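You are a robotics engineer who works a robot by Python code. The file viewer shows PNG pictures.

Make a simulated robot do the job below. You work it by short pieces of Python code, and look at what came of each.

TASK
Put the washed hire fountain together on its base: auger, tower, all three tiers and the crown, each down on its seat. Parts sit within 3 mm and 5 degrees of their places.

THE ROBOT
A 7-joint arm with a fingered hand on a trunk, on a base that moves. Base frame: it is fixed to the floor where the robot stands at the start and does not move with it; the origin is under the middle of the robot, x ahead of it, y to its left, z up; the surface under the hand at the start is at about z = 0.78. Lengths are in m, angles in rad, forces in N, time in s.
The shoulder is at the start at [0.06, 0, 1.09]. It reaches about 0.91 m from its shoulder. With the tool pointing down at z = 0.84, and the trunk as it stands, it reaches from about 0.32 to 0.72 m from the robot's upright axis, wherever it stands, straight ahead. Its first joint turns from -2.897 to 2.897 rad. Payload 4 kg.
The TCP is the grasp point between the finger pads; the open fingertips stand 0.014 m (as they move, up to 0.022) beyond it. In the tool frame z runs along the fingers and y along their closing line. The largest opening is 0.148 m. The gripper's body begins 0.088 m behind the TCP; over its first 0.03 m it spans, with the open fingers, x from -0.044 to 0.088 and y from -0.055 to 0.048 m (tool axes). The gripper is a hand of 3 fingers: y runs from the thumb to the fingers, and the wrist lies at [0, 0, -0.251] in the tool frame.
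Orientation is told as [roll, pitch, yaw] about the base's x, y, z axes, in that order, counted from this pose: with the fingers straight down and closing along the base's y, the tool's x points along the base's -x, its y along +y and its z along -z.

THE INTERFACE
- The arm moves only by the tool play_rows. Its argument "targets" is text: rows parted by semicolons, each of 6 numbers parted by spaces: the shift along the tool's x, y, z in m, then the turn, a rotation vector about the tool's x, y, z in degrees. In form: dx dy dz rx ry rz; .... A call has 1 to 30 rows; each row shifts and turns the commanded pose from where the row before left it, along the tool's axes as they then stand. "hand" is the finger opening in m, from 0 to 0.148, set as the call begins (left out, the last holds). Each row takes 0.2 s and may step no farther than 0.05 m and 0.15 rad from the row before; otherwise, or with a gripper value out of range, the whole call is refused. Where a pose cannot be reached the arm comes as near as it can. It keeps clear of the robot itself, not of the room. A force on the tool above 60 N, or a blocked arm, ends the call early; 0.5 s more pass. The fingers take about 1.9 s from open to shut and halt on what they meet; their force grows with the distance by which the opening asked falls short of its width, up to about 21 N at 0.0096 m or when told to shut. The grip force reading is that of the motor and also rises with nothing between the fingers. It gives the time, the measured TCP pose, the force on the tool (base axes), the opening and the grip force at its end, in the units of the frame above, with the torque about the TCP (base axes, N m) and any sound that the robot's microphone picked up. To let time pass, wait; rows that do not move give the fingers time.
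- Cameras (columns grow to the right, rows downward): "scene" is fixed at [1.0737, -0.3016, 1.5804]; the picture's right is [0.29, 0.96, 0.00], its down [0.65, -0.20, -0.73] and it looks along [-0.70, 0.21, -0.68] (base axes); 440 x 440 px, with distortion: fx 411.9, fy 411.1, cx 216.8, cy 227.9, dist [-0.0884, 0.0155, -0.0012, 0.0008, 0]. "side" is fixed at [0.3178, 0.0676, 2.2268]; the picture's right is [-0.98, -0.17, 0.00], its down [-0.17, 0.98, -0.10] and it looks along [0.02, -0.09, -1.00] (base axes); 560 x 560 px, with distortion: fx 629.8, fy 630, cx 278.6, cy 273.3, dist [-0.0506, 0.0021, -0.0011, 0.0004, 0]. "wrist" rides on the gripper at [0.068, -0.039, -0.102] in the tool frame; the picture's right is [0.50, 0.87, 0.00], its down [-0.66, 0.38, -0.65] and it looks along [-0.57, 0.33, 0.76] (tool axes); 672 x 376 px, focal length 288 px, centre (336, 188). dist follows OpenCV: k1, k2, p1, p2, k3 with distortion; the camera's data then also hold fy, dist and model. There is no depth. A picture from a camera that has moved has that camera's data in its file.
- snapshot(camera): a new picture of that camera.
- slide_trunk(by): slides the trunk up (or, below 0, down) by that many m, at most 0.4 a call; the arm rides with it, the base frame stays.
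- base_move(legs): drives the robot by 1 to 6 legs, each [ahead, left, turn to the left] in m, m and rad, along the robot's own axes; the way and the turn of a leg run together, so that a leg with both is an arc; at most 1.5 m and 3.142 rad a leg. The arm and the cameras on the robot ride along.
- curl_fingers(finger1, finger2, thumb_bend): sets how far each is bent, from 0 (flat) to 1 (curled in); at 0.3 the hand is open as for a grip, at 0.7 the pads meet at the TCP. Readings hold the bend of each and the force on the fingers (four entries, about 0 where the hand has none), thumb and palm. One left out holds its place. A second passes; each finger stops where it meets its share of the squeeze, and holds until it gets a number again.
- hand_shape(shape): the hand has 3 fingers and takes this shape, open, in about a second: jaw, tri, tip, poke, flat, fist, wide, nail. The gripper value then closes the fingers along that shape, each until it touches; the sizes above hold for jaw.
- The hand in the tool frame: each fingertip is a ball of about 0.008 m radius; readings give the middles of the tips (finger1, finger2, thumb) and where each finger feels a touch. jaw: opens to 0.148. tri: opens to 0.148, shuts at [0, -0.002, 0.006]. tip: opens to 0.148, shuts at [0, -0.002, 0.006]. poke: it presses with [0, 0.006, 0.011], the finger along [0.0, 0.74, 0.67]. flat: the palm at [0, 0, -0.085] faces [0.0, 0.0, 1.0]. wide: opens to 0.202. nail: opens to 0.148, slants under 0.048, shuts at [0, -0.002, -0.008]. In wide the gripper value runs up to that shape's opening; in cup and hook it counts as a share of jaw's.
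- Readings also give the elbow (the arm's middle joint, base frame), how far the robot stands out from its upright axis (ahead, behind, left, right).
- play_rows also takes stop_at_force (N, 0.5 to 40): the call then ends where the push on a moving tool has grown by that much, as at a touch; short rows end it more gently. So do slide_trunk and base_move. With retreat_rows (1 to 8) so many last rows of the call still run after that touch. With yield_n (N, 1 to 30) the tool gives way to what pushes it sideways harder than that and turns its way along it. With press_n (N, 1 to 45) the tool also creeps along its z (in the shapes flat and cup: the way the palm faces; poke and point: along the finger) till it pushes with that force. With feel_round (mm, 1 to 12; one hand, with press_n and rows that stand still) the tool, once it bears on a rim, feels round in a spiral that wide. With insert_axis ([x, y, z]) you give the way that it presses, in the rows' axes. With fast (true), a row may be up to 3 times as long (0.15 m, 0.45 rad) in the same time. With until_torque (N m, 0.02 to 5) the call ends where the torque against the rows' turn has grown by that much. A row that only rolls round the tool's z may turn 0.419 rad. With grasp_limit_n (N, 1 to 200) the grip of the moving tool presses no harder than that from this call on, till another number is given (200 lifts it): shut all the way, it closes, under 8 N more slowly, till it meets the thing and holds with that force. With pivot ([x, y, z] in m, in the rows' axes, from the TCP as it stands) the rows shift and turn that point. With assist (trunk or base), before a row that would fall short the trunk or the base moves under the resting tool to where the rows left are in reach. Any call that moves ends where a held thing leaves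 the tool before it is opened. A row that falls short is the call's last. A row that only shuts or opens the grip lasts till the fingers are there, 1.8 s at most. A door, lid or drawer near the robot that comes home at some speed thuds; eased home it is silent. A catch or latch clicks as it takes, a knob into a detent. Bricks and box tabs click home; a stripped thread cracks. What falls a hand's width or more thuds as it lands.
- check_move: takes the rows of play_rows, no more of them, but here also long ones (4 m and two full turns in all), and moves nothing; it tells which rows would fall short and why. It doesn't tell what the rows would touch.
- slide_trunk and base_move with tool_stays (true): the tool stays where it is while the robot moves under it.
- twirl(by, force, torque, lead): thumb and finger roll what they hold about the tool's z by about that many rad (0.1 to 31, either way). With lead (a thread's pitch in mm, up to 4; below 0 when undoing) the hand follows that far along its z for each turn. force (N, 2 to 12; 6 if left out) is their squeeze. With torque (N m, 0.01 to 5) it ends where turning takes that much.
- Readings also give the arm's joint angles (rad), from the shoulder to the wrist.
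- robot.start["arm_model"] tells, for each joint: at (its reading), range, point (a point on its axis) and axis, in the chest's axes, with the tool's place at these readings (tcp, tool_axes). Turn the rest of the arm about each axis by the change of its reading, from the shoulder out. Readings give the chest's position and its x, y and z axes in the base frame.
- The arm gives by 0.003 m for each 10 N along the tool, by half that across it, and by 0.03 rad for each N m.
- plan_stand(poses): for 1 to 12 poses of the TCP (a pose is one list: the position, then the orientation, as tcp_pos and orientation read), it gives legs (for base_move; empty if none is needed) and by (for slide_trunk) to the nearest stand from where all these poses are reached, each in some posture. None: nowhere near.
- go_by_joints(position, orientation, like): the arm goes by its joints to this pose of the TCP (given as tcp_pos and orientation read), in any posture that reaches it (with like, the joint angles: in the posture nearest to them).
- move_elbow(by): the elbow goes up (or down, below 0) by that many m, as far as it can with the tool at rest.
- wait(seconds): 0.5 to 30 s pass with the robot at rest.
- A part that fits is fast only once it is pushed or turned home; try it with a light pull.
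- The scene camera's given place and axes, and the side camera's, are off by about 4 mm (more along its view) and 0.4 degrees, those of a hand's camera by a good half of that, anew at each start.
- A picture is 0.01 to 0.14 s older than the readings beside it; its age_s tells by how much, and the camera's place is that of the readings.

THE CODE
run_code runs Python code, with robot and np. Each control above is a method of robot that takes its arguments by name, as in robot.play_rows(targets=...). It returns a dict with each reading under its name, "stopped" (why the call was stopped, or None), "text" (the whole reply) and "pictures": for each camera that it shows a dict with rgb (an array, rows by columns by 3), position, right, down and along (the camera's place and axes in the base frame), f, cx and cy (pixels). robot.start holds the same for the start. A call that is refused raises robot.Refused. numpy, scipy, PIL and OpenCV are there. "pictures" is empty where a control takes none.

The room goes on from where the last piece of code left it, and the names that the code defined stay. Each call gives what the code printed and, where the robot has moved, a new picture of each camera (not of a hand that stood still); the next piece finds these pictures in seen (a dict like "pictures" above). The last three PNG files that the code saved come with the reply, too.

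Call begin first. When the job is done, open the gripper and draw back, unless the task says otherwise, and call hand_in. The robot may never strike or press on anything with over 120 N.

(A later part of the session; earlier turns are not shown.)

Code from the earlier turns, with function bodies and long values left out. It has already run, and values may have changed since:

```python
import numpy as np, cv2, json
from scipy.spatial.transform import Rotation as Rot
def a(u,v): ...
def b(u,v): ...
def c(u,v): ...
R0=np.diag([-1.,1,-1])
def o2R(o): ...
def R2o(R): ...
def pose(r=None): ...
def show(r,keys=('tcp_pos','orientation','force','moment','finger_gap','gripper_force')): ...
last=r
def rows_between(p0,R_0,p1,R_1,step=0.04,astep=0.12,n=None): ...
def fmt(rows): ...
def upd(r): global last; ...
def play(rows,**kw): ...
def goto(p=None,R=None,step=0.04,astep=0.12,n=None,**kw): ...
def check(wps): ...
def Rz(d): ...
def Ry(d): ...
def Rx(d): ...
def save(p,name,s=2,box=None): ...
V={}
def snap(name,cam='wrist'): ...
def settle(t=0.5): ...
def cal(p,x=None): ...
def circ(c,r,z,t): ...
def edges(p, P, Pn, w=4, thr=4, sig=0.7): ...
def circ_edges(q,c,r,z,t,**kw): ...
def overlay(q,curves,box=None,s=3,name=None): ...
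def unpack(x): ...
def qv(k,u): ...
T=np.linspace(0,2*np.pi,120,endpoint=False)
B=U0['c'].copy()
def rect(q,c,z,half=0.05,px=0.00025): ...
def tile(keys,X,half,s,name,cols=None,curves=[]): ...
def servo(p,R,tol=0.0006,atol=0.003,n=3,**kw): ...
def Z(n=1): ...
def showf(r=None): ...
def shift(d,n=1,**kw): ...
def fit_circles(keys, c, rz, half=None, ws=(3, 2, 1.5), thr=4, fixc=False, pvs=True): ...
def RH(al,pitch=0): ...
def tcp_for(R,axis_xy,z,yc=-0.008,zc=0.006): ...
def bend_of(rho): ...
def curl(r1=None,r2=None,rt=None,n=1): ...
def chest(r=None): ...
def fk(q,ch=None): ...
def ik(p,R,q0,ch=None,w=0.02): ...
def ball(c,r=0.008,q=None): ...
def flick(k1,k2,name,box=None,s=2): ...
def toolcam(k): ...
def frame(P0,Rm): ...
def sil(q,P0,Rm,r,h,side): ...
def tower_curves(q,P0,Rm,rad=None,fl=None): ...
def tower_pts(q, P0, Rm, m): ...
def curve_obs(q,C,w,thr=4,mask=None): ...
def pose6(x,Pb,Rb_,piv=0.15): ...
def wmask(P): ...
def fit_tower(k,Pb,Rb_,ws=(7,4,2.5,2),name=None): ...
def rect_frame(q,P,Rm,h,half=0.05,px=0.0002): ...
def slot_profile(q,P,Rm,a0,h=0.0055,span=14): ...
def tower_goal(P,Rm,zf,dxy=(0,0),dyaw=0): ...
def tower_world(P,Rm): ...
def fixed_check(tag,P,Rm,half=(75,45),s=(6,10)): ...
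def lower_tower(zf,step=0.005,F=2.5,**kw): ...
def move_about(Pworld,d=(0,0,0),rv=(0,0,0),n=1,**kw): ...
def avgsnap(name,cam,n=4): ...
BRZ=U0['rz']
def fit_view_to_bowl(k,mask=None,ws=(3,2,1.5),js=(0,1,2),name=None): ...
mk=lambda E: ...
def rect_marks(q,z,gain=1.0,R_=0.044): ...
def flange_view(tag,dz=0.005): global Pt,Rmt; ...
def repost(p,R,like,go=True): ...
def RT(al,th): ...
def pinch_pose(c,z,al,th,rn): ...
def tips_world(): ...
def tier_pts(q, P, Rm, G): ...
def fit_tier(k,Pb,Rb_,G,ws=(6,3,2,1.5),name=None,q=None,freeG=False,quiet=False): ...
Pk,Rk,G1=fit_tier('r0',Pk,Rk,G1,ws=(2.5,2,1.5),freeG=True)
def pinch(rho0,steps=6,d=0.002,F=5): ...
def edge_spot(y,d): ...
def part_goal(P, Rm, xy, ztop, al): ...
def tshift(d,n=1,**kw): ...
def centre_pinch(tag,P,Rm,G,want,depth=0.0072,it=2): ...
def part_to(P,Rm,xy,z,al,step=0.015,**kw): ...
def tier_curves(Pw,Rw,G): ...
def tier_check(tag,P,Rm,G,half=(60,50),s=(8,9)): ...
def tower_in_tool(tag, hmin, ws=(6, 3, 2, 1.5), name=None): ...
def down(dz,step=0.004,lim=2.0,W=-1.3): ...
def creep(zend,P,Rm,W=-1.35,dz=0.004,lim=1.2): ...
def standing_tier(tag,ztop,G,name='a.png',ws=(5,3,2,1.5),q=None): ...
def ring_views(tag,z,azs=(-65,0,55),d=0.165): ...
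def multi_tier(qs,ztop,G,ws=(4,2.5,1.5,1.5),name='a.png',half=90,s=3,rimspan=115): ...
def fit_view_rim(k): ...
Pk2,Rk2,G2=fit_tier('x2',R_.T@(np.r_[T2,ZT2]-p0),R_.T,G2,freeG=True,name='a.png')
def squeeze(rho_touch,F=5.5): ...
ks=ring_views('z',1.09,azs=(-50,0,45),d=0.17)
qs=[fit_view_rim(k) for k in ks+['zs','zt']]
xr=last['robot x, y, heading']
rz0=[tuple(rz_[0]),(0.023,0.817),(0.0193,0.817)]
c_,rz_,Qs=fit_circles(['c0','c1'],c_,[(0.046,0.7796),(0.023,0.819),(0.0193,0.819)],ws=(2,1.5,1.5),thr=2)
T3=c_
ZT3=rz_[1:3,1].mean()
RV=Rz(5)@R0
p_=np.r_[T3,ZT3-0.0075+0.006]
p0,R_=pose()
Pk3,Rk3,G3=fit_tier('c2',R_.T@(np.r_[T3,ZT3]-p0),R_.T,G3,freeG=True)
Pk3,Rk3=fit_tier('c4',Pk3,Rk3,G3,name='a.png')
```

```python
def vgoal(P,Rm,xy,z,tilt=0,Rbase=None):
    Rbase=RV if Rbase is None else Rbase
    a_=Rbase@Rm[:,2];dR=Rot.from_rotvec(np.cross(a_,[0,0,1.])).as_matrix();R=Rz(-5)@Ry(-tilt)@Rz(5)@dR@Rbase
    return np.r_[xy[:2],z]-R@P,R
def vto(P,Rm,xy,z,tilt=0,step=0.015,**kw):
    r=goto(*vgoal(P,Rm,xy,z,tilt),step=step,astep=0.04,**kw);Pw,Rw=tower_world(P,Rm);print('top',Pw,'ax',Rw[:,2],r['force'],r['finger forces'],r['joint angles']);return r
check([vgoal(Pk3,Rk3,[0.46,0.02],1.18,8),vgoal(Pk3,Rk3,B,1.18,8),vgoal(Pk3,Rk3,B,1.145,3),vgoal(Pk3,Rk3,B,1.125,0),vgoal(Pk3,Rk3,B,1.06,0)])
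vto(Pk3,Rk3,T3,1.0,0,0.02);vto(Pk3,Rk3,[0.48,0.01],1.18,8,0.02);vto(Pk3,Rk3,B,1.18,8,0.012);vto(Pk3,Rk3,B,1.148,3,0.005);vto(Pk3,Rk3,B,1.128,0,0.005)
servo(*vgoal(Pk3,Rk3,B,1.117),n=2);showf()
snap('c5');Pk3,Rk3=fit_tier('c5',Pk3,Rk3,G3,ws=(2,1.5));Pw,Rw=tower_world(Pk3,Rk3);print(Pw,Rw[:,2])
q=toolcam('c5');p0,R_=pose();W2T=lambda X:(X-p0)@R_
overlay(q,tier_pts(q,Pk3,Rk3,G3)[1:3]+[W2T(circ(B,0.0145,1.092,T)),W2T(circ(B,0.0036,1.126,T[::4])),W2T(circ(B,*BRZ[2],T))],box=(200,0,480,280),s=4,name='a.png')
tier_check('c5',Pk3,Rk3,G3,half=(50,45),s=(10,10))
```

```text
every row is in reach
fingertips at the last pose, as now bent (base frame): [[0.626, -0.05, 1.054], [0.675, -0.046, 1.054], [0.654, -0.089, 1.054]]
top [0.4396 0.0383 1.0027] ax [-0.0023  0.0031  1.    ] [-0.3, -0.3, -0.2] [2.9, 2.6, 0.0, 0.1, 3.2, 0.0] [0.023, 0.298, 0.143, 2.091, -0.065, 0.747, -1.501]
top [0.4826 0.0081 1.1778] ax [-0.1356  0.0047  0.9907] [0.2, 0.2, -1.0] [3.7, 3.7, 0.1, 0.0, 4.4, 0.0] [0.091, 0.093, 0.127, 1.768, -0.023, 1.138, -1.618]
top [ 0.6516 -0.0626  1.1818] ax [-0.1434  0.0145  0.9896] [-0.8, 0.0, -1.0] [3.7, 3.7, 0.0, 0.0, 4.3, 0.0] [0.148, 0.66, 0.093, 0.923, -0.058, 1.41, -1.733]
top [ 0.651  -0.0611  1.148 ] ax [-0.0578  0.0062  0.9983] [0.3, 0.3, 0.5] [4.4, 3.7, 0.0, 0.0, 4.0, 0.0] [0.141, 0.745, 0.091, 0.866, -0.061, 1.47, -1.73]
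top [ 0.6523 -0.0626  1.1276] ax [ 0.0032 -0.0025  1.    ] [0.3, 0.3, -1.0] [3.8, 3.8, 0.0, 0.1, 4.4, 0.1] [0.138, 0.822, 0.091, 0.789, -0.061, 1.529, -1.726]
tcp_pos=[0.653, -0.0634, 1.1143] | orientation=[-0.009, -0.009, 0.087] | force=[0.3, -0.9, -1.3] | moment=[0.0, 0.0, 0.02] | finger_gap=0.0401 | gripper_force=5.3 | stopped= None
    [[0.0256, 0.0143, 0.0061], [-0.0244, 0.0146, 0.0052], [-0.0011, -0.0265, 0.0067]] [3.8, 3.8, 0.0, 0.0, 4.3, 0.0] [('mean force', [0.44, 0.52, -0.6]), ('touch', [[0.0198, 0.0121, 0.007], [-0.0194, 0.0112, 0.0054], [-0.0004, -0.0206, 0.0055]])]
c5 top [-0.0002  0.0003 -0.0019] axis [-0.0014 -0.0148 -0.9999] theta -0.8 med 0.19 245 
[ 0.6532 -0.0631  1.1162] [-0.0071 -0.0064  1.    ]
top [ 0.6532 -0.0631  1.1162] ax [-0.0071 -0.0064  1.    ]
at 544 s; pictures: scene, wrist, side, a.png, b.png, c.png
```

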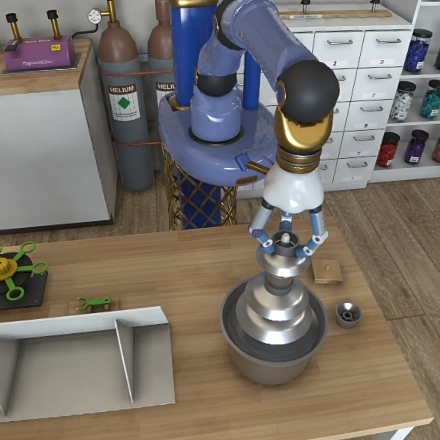

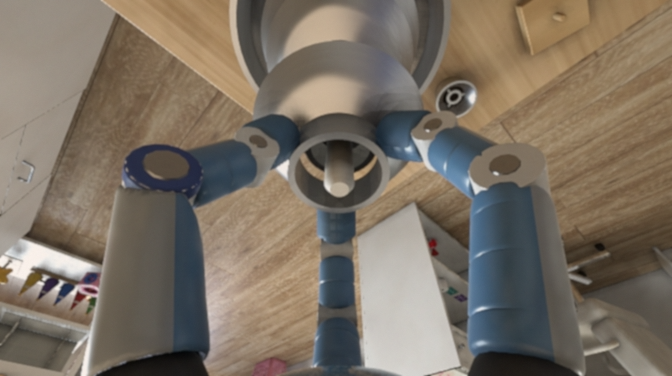

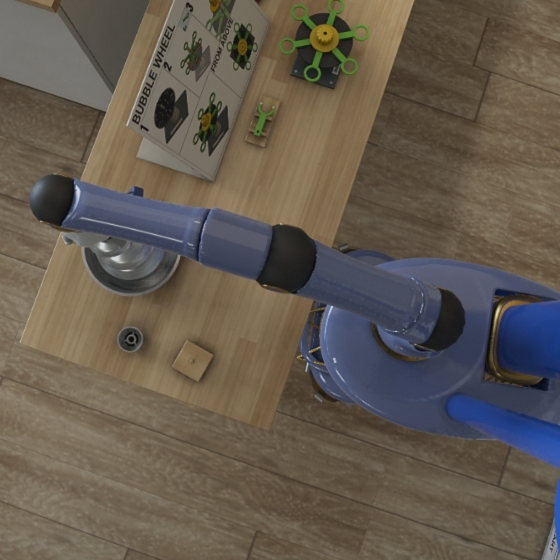

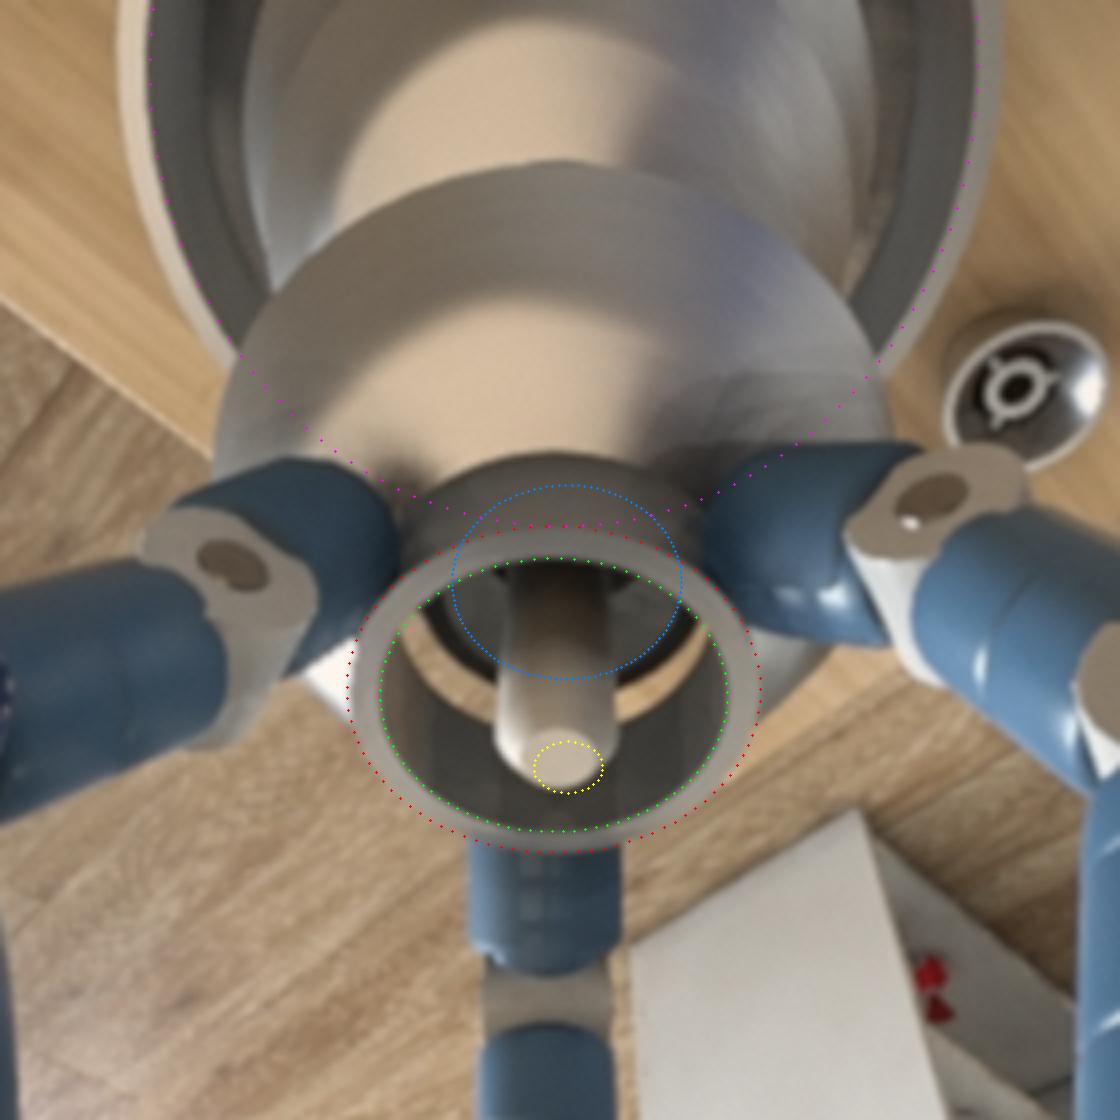

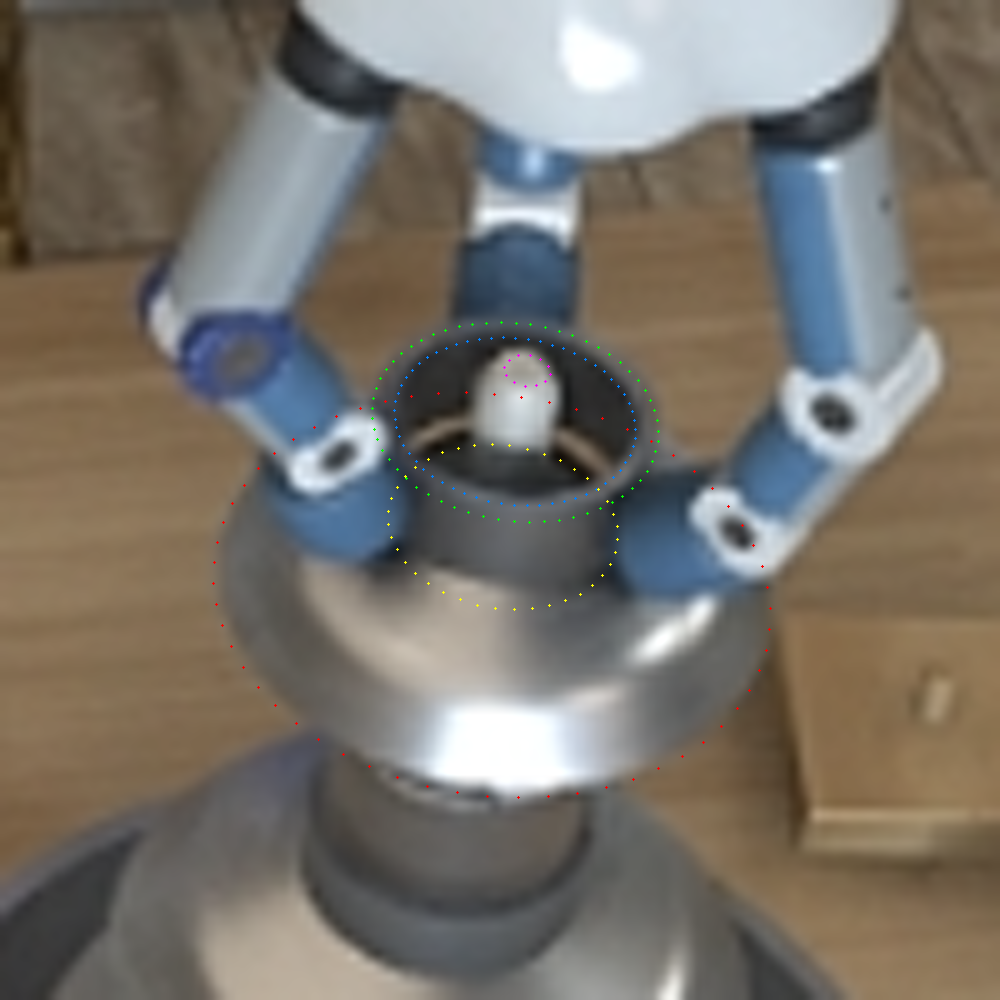

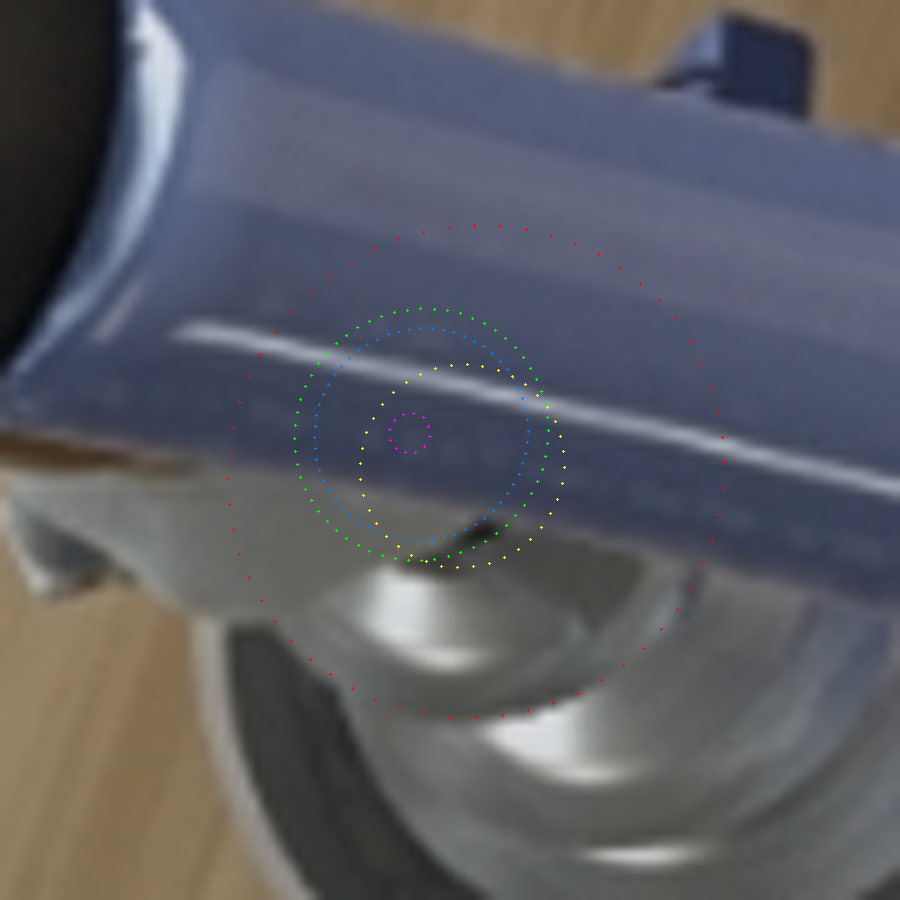

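```python
move_about(Pw,(-0.0004,0.0005,0),(-0.3,0.3,0))
f=creep(1.055,Pk3,Rk3,W=-0.55,dz=0.004,lim=1.5)
snap('c6');Pk3,Rk3=fit_tier('c6',Pk3,Rk3,G3,ws=(4,2,1.5),name='a.png');print(tower_world(Pk3,Rk3)[0])
tier_check('c6',Pk3,Rk3,G3,half=(55,45),s=(9,4))
```

```text
[ 0.6524 -0.0618  1.1127] [0.25 0.19 0.11] [3.5, 3.9, 0.0, 0.0, 4.0, 0.0]
[ 0.6519 -0.0618  1.1087] [-0.83 -0.92  0.57] [3.8, 3.2, 0.0, 0.0, 3.7, 0.0]
[ 0.6516 -0.062   1.1062] [-0.47 -0.11  0.51] [4.5, 3.5, 0.1, 0.0, 4.1, 0.0]
[ 0.653  -0.062   1.1015] [-0.96 -0.12 -0.13] [4.5, 3.5, 0.1, 0.0, 4.1, 0.0]
[ 0.6514 -0.0618  1.0971] [-0.89 -0.2   0.24] [4.4, 3.4, 0.1, 0.1, 4.1, 0.0]
[ 0.6511 -0.0627  1.0923] [-0.16  0.51  0.04] [4.2, 3.8, 0.0, 0.0, 4.1, 0.0]
[ 0.6522 -0.0618  1.0888] [-0.62  0.75  0.14] [4.3, 3.8, 0.0, 0.0, 4.2, 0.0]
[ 0.6504 -0.0617  1.0848] [-0.66  0.16  0.65] [4.4, 3.7, 0.0, 0.0, 4.1, 0.1]
[ 0.6521 -0.0625  1.0799] [-0.13  0.14  0.05] [4.5, 4.0, 0.1, 0.0, 4.0, 0.0]
[ 0.6518 -0.0636  1.0774] [-0.34 -0.07  0.28] [4.5, 3.8, 0.0, 0.0, 4.1, 0.0]
[ 0.6528 -0.062   1.0724] [-0.78 -0.23 -0.2 ] [4.5, 3.8, 0.0, 0.1, 4.2, 0.0]
[ 0.6522 -0.0623  1.0705] [-0.58 -0.28  0.09] [4.4, 3.8, 0.0, 0.0, 4.2, 0.0]
[ 0.652  -0.0625  1.0658] [-0.28  0.32  0.05] [4.6, 4.2, 0.1, 0.0, 4.2, 0.0]
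[ 0.6519 -0.0622  1.0618] [ 0.4  -0.54  4.13] [4.8, 4.6, 0.0, 0.0, 4.7, 0.0]
c6 top [ 0.0002  0.0003 -0.0031] axis [ 0.0051 -0.012  -0.9999] theta -0.7 med 0.29 155 
[ 0.6515 -0.0622  1.063 ]
top [ 0.6515 -0.0622  1.063 ] ax [-0.0053 -0.0095  0.9999]
at 562 s; pictures: scene, wrist, side, a.png, b.png, c.png
```

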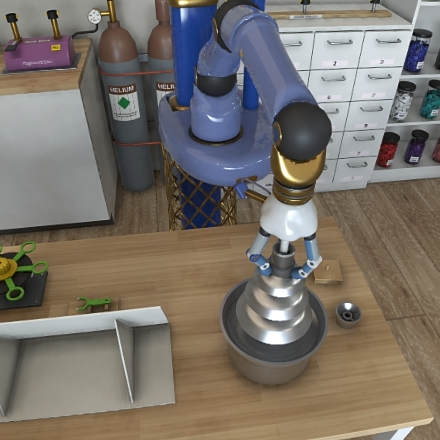

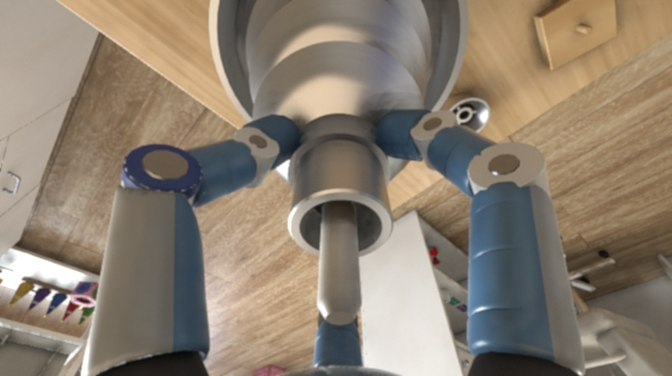

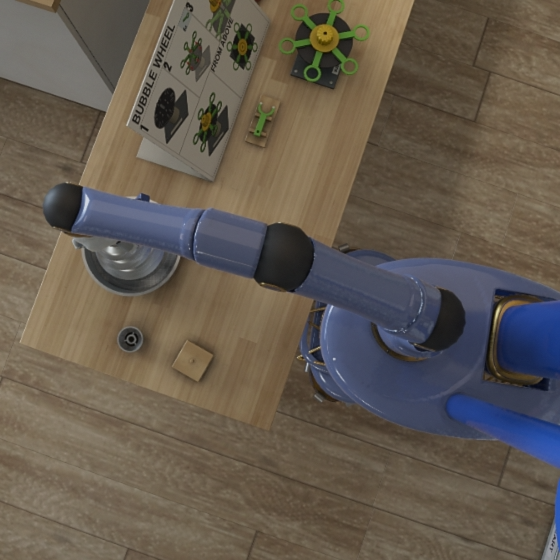

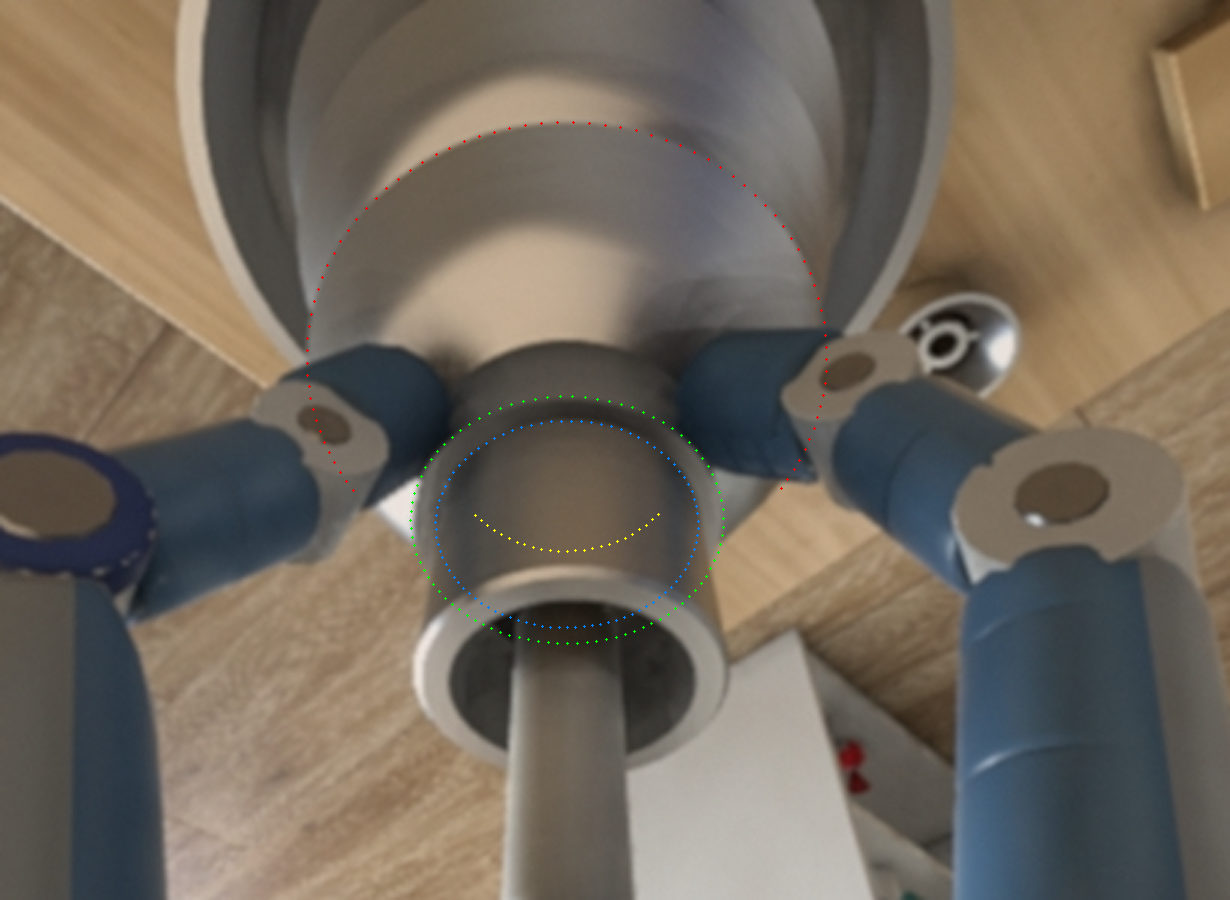

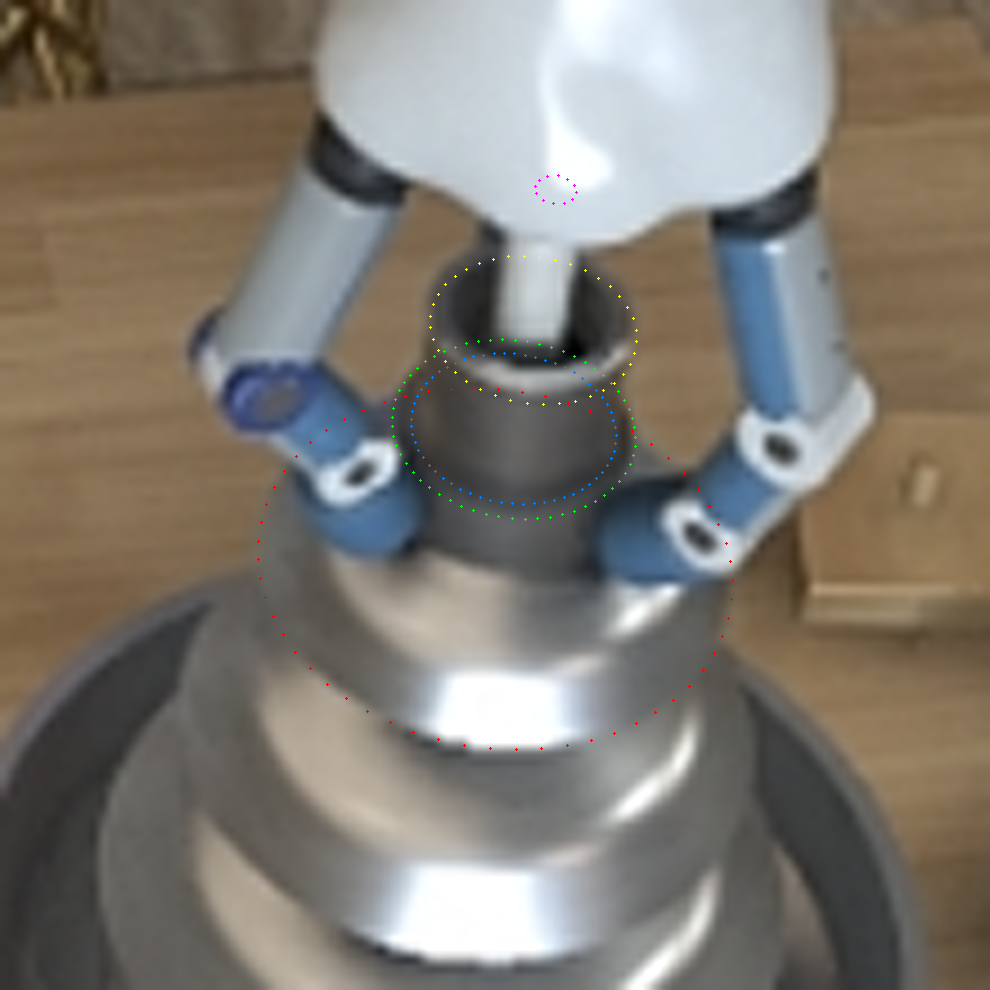

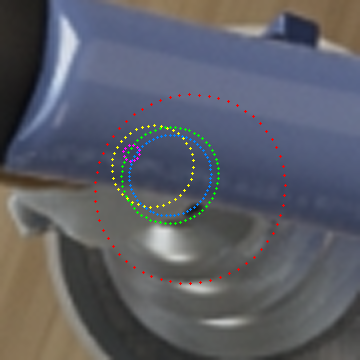

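```python
import inspect
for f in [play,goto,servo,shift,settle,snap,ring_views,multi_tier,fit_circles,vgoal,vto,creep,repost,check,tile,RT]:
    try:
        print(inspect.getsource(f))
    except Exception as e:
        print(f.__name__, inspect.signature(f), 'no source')
show()
```

```text
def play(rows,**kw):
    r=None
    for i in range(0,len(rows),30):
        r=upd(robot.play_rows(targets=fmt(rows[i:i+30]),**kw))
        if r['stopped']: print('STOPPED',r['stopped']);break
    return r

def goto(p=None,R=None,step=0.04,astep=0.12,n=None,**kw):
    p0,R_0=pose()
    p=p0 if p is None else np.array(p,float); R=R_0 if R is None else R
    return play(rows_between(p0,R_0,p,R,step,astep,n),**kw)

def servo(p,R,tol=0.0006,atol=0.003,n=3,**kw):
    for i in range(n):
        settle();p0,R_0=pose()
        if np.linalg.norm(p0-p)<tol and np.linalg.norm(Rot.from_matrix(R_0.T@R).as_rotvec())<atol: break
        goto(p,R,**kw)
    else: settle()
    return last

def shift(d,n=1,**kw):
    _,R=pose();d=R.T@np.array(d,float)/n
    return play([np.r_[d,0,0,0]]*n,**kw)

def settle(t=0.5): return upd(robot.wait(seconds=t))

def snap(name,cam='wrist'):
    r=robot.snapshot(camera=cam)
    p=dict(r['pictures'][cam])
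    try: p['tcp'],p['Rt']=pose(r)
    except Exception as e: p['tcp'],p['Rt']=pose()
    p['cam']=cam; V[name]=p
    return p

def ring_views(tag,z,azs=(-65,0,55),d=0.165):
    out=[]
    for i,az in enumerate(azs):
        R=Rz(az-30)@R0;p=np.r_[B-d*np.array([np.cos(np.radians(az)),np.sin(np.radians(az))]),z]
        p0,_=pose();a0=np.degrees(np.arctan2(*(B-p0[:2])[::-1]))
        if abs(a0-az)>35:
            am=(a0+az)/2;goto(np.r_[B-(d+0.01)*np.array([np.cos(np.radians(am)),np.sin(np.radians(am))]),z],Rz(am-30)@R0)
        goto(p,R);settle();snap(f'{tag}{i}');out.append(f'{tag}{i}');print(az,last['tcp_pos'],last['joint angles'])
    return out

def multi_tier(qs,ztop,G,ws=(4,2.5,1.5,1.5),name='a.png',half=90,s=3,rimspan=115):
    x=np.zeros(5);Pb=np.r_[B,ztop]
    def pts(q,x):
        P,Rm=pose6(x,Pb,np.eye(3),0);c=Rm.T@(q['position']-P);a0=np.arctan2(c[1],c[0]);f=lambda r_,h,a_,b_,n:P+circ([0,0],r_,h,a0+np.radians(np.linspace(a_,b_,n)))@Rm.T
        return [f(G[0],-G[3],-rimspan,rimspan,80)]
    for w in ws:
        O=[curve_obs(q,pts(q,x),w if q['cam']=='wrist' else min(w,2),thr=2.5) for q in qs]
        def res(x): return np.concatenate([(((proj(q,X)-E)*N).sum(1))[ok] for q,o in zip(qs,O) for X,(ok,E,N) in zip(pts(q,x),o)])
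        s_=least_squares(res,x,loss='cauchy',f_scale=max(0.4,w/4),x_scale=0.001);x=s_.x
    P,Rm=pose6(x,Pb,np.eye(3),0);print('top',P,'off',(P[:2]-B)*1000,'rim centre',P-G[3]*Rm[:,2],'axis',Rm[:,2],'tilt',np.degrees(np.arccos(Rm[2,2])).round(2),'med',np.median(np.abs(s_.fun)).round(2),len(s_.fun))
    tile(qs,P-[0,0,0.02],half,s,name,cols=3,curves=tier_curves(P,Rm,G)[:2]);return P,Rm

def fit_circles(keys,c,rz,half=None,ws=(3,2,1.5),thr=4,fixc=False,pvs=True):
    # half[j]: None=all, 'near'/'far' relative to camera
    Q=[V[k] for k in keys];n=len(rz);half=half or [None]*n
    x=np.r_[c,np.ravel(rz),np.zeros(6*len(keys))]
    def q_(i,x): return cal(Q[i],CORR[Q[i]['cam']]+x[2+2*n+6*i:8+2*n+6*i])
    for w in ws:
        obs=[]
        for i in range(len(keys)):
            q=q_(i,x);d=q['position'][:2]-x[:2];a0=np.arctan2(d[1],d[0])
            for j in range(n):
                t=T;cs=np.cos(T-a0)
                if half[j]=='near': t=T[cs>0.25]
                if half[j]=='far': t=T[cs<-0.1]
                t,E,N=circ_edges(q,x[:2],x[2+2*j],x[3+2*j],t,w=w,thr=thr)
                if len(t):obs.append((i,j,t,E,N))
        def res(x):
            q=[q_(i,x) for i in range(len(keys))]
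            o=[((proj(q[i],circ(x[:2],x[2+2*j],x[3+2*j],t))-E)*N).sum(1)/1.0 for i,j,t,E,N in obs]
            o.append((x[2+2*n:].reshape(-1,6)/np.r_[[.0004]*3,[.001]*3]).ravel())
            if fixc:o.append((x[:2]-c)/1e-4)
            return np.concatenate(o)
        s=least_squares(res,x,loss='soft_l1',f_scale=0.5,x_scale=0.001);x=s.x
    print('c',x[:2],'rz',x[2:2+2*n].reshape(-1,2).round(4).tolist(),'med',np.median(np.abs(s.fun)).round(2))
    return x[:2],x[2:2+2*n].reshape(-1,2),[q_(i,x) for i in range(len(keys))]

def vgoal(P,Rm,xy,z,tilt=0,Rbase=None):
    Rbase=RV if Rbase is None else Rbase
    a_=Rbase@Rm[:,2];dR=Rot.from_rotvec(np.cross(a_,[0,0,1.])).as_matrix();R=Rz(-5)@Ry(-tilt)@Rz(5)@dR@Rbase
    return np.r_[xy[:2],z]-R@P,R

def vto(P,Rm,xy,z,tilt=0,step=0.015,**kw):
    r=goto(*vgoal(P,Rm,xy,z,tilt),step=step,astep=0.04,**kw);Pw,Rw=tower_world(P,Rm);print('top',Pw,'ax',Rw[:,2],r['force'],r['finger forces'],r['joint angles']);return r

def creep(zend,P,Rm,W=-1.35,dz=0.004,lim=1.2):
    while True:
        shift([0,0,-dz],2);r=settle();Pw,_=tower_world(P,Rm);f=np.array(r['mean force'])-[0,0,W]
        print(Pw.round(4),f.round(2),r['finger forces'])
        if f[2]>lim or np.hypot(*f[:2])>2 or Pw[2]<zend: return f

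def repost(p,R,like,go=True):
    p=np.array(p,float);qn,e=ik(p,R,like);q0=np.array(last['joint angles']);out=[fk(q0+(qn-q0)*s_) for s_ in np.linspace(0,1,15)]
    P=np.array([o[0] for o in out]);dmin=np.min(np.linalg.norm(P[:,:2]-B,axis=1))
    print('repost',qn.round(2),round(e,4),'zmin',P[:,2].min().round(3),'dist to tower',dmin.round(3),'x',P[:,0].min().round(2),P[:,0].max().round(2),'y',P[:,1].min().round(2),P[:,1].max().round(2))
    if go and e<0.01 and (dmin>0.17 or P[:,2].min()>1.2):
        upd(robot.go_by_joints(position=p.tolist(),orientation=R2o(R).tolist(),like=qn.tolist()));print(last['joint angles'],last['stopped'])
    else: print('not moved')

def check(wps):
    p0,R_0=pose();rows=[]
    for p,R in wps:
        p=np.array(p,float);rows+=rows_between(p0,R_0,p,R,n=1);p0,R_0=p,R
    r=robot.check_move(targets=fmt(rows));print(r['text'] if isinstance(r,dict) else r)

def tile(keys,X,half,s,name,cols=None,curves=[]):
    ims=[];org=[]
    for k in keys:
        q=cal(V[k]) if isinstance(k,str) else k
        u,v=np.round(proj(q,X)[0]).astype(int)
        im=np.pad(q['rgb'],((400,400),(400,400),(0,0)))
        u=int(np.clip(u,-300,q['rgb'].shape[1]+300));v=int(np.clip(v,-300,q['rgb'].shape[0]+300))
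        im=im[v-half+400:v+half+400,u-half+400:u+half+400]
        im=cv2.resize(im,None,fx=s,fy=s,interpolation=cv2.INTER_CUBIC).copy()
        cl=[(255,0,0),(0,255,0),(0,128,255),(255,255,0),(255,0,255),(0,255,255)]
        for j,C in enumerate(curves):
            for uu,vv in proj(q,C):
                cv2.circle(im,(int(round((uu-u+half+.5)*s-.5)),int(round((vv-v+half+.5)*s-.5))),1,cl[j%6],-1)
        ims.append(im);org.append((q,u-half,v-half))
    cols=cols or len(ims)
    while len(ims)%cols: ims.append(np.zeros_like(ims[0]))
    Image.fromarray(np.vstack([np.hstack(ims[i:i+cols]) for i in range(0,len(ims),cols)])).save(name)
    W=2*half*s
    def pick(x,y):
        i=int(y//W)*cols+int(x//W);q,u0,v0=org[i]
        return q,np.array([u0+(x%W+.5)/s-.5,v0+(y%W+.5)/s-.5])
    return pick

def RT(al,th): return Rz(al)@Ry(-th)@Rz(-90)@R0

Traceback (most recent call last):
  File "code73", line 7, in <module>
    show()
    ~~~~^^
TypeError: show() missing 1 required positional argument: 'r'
at 562 s; pictures: none, as the robot has not moved
```

```python
r=settle();print(r['text'])
shift([0,0,0.0008]);r=settle();print(r['mean force'],r['tcp_pos'])
r=play(Z(8),hand=0.07);r=settle();print(r['text'])
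print(tips_world())
```

```text
clock: 562.6
tcp_pos: [0.6517, -0.0625, 1.0599]
orientation: [-0.005, -0.003, 0.091]
force: [0.8, -0.4, 4.0]
mean force: [0.36, -0.22, 4.4]
moment: [0.02, -0.01, 0.04]
finger_gap: 0.0409
gripper_force: 5.1
shape: tri
bend: [0.59, 0.6, 0.59]
finger forces: [4.7, 4.6, 0.0, 0.0, 4.6, 0.1]
fingertips: [[0.0249, 0.014, 0.0062], [-0.0244, 0.0148, 0.0056], [0.0, -0.0267, 0.0059]]
touch: [[0.0197, 0.0106, 0.0061], [-0.0192, 0.0103, 0.0051], [-0.0005, -0.0214, 0.0062]]
joint angles: [0.143, 0.833, 0.091, 0.972, -0.075, 1.339, -1.726]
elbow: [0.3292, -0.0388, 1.3496]
trunk travel left (down, up): [-0.585, 0.005]
robot x, y, heading: [-0.0014, -0.0025, 0.001]
stands out: [0.715, 0.287, 0.307, 0.267]
chest position: [-0.0025, -0.0023, 1.1494]
chest axes: [[1.0, -0.0002, 0.0002], [0.0002, 1.0, 0.0], [-0.0002, 0.0, 1.0]]
[-0.57, 0.12, 3.3] [0.6514, -0.0625, 1.0603]
clock: 566.6
tcp_pos: [0.6524, -0.0619, 1.0596]
orientation: [-0.005, -0.001, 0.088]
force: [-0.3, 0.5, 0.4]
mean force: [-0.44, 0.05, 0.08]
moment: [0.03, -0.03, -0.02]
finger_gap: 0.0694
gripper_force: 0.0
shape: tri
bend: [0.51, 0.51, 0.51]
finger forces: [0.1, 0.0, 0.0, 0.0, 0.1, 0.0]
fingertips: [[0.037, 0.0213, 0.0064], [-0.0369, 0.0211, 0.0062], [-0.0005, -0.043, 0.0059]]
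joint angles: [0.143, 0.833, 0.091, 0.974, -0.073, 1.335, -1.724]
elbow: [0.3273, -0.0365, 1.3531]
trunk travel left (down, up): [-0.585, 0.005]
robot x, y, heading: [-0.0014, -0.0025, 0.001]
stands out: [0.721, 0.287, 0.307, 0.267]
chest position: [-0.0022, -0.0023, 1.1494]
chest axes: [[1.0, -0.0002, -0.0001], [0.0002, 1.0, 0.0], [0.0001, 0.0, 1.0]]
[[ 0.6137 -0.044   1.0531]
 [ 0.6873 -0.0377  1.0533]
 [ 0.6567 -0.1047  1.0539]]
at 567 s; pictures: scene, wrist, side
```

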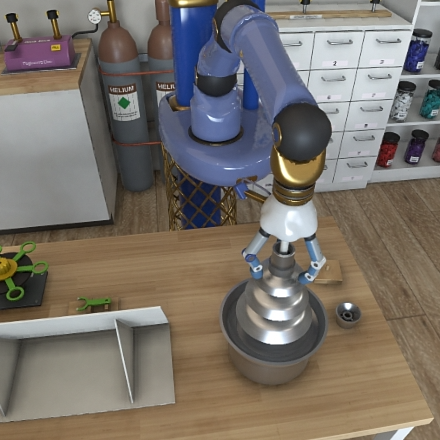

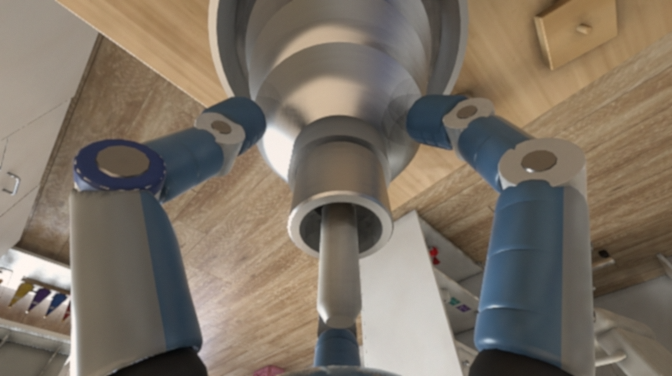

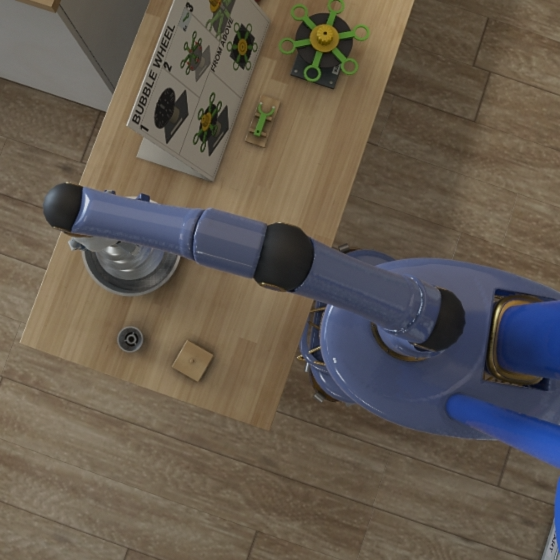

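```python
p,R=pose()
snap('r0')
check([(np.r_[B,1.15],RV),(np.r_[B[0]-0.03,B[1],1.17],Rz(-5)@Ry(-8)@Rz(5)@RV)])
goto(np.r_[B,1.105],RV,step=0.012,stop_at_force=5);settle();snap('r1')
goto(np.r_[B,1.15],RV,step=0.012,stop_at_force=5);r=settle();snap('r2');print(r['tcp_pos'],r['orientation'],r['joint angles'],r['mean force'])
```

```text
every row is in reach
fingertips at the last pose, as now bent (base frame): [[0.585, -0.044, 1.159], [0.658, -0.038, 1.169], [0.626, -0.105, 1.166]]
[0.6511, -0.0621, 1.152] [-0.005, -0.001, 0.088] [0.133, 0.843, 0.098, 0.67, -0.077, 1.628, -1.733] [-0.3, 0.22, -0.13]
at 572 s; pictures: scene, wrist, side
```

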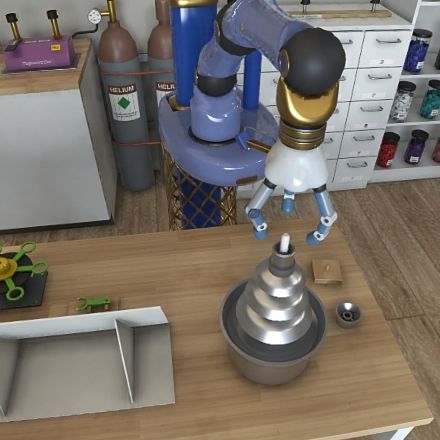

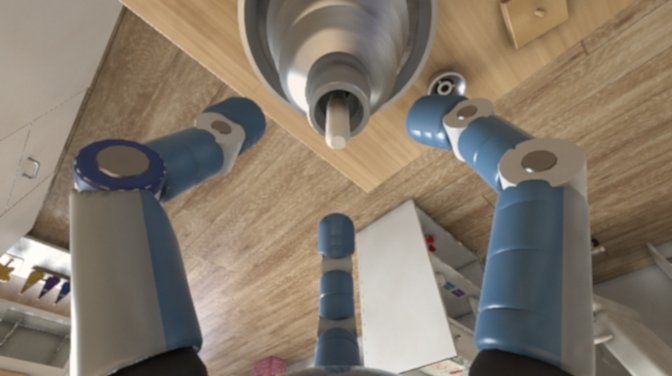

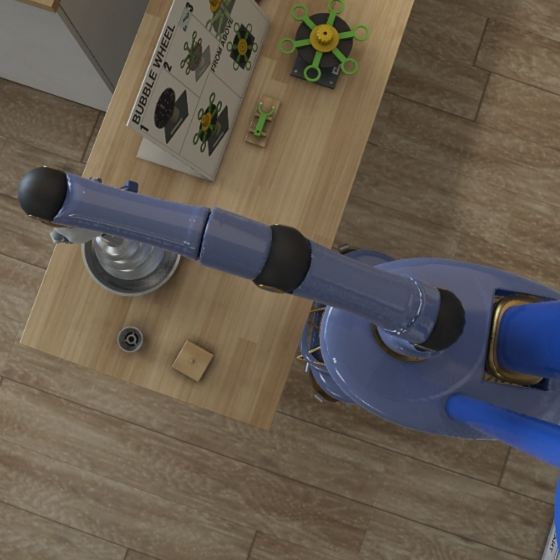

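```python
goto(np.r_[B[0]-0.05,B[1],1.165],RV,step=0.02)
goto(np.r_[B[0]-0.17,B[1],1.165],RV,step=0.04);settle()
r=upd(robot.hand_shape(shape='wide'));print(r['fingertips'])
ks=ring_views('st',1.06,azs=(-60,0,50),d=0.168)
qs=[cal(V[k]) for k in ks]
print(G3)
P,Rm=multi_tier(qs,1.063,G3)
```

```text
[[0.0952, 0.0538, -0.0106], [-0.0955, 0.0541, -0.0111], [-0.0002, -0.1073, -0.0104]]
-60 [0.5675, 0.0839, 1.0611] [-0.234, 0.55, -0.094, 1.466, 0.051, 1.124, 0.126]
0 [0.4828, -0.0623, 1.0582] [0.157, 0.318, 0.026, 1.841, -0.019, 0.986, -1.166]
50 [0.5461, -0.1914, 1.0599] [0.464, 0.572, 0.14, 1.436, -0.084, 1.133, -2.234]
[0.0461 0.0228 0.0192 0.0387 0.0194]
top [ 0.6528 -0.062   1.0633] off [ 0.4654 -0.2285] rim centre [ 0.6529 -0.0619  1.0246] axis [-0.0015 -0.0036  1.    ] tilt 0.22 med 0.27 215
at 587 s; pictures: scene, wrist, side, a.png
```

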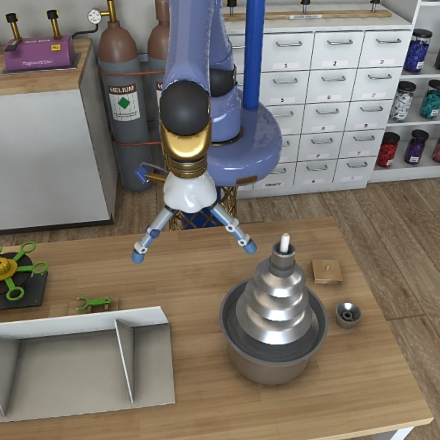

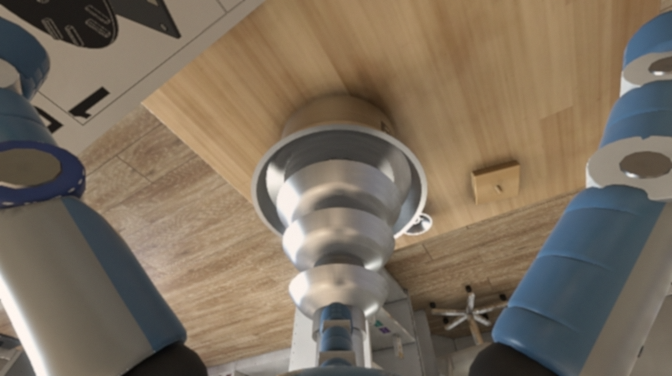

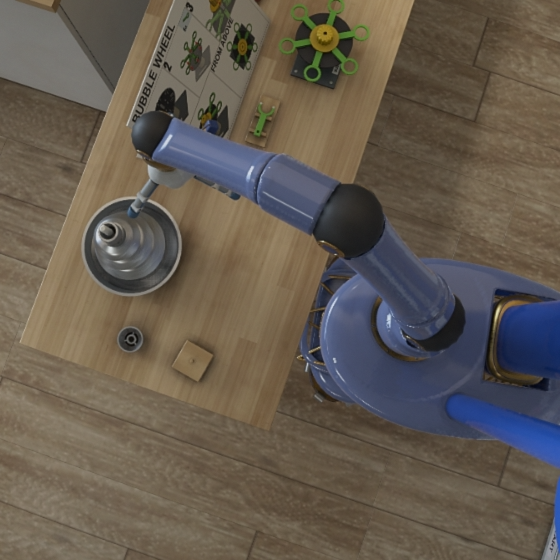

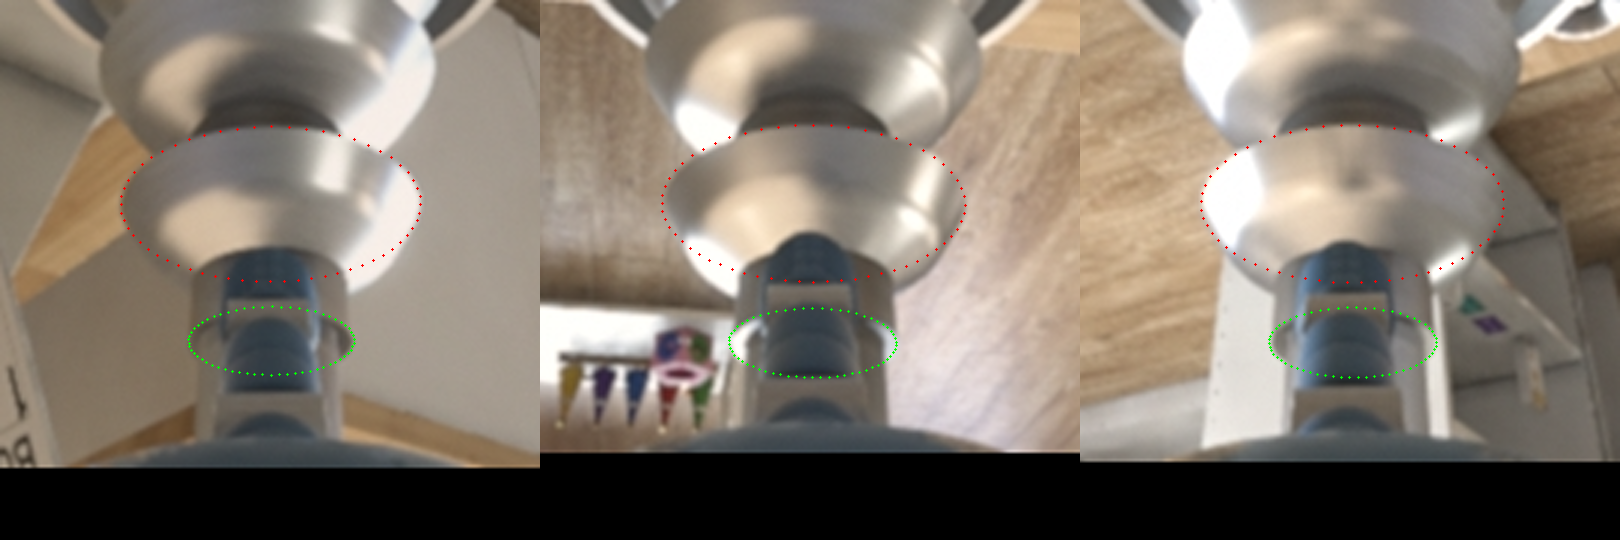

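```python
def arc_to(az,z,d=0.175):
    p0,_=pose();a0=np.degrees(np.arctan2(*(B-p0[:2])[::-1]))
    n=int(np.ceil(abs(az-a0)/28))
    return [np.r_[B-d*np.array([np.cos(np.radians(a)),np.sin(np.radians(a))]),z] for a in np.linspace(a0,az,n+1)[1:]]
W=arc_to(-60,1.06,0.18)
for p,yw in zip(W,np.linspace(20,-30,len(W)+1)[1:]): goto(p,Rz(yw)@R0)
C=np.array([0.636,0.139])
goto([0.60,0.15,1.0],Rz(-30)@R0)
goto([0.605,0.145,0.93],Rz(-30)@R0,step=0.025);r=settle();snap('c0');print(r['tcp_pos'],r['joint angles'],tips_world())
tile(['c0'],np.r_[C,0.80],70,6,'a.png')
```

```text
[0.6055, 0.1437, 0.9309] [-0.188, 0.871, 0.115, 1.323, -0.106, 0.949, -0.726] [[0.5495 0.239  0.9434]
 [0.7162 0.1437 0.9429]
 [0.5511 0.0491 0.9433]]
at 593 s; pictures: scene, wrist, side, a.png
```

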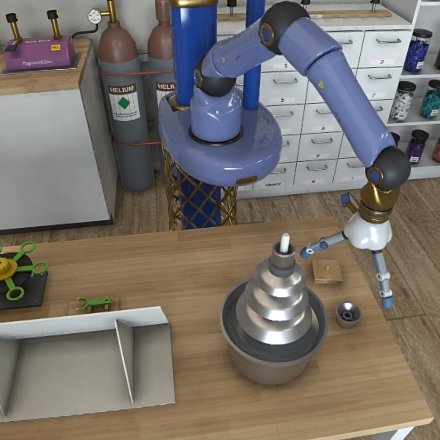

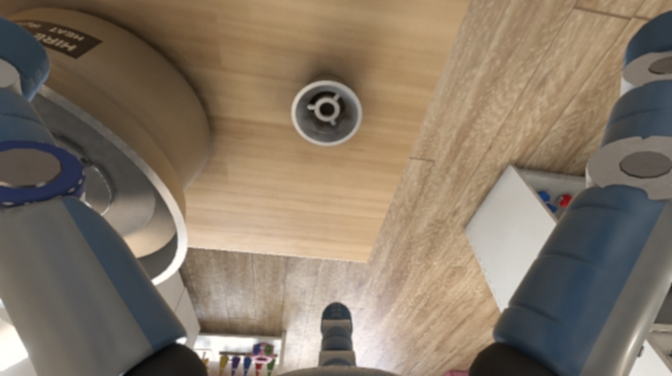

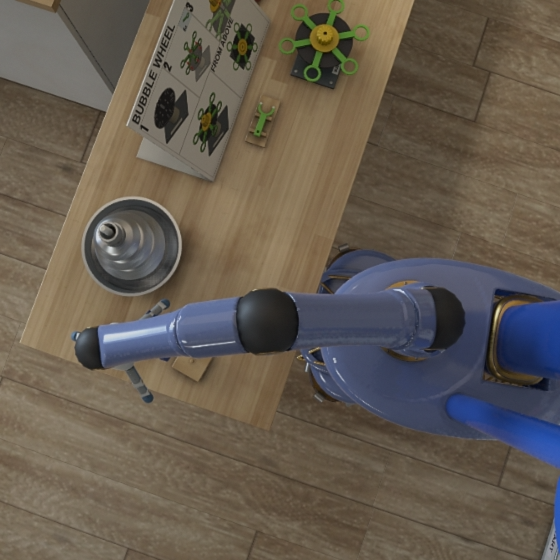

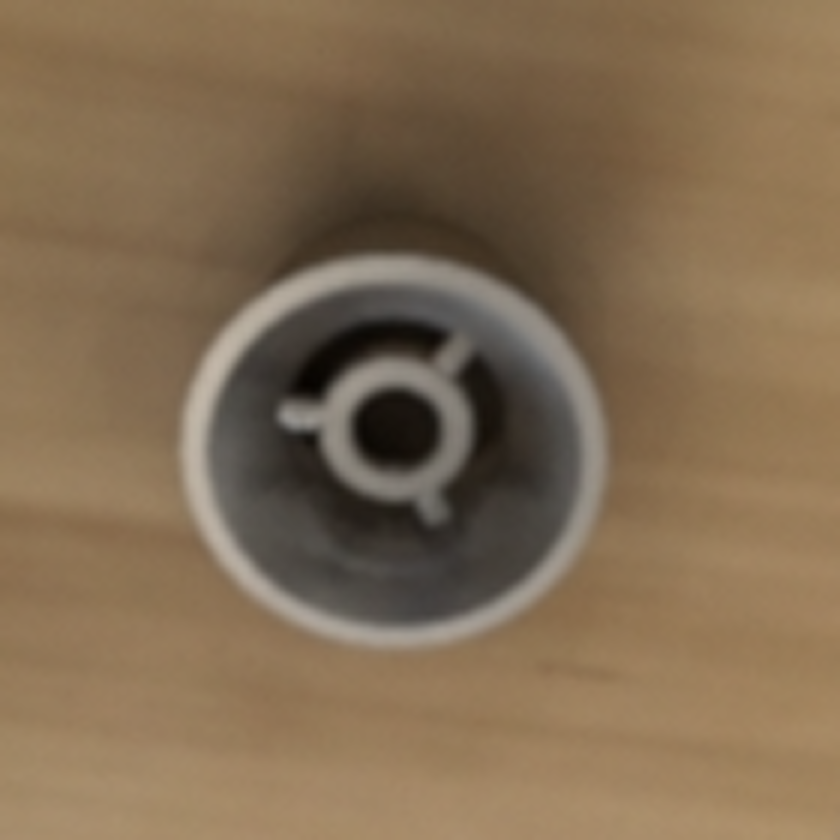

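```python
goto([0.60,0.17,0.95],Rz(-30)@R0);r=upd(robot.hand_shape(shape='tri'));print(r['fingertips'])
goto([0.625,0.15,0.865],Rz(-30)@R0,step=0.025,stop_at_force=8);r=settle();snap('c1');print(r['tcp_pos'],r['joint angles'],tips_world())
```

```text
[[0.0721, 0.042, 0.0058], [-0.0728, 0.0429, 0.0044], [-0.0007, -0.0817, 0.0053]]
[0.6232, 0.1501, 0.8658] [-0.204, 1.044, 0.106, 1.199, -0.12, 0.906, -0.71] [[0.582  0.2209 0.859 ]
 [0.7051 0.149  0.8602]
 [0.5818 0.0794 0.8609]]
at 599 s; pictures: scene, wrist, side
```

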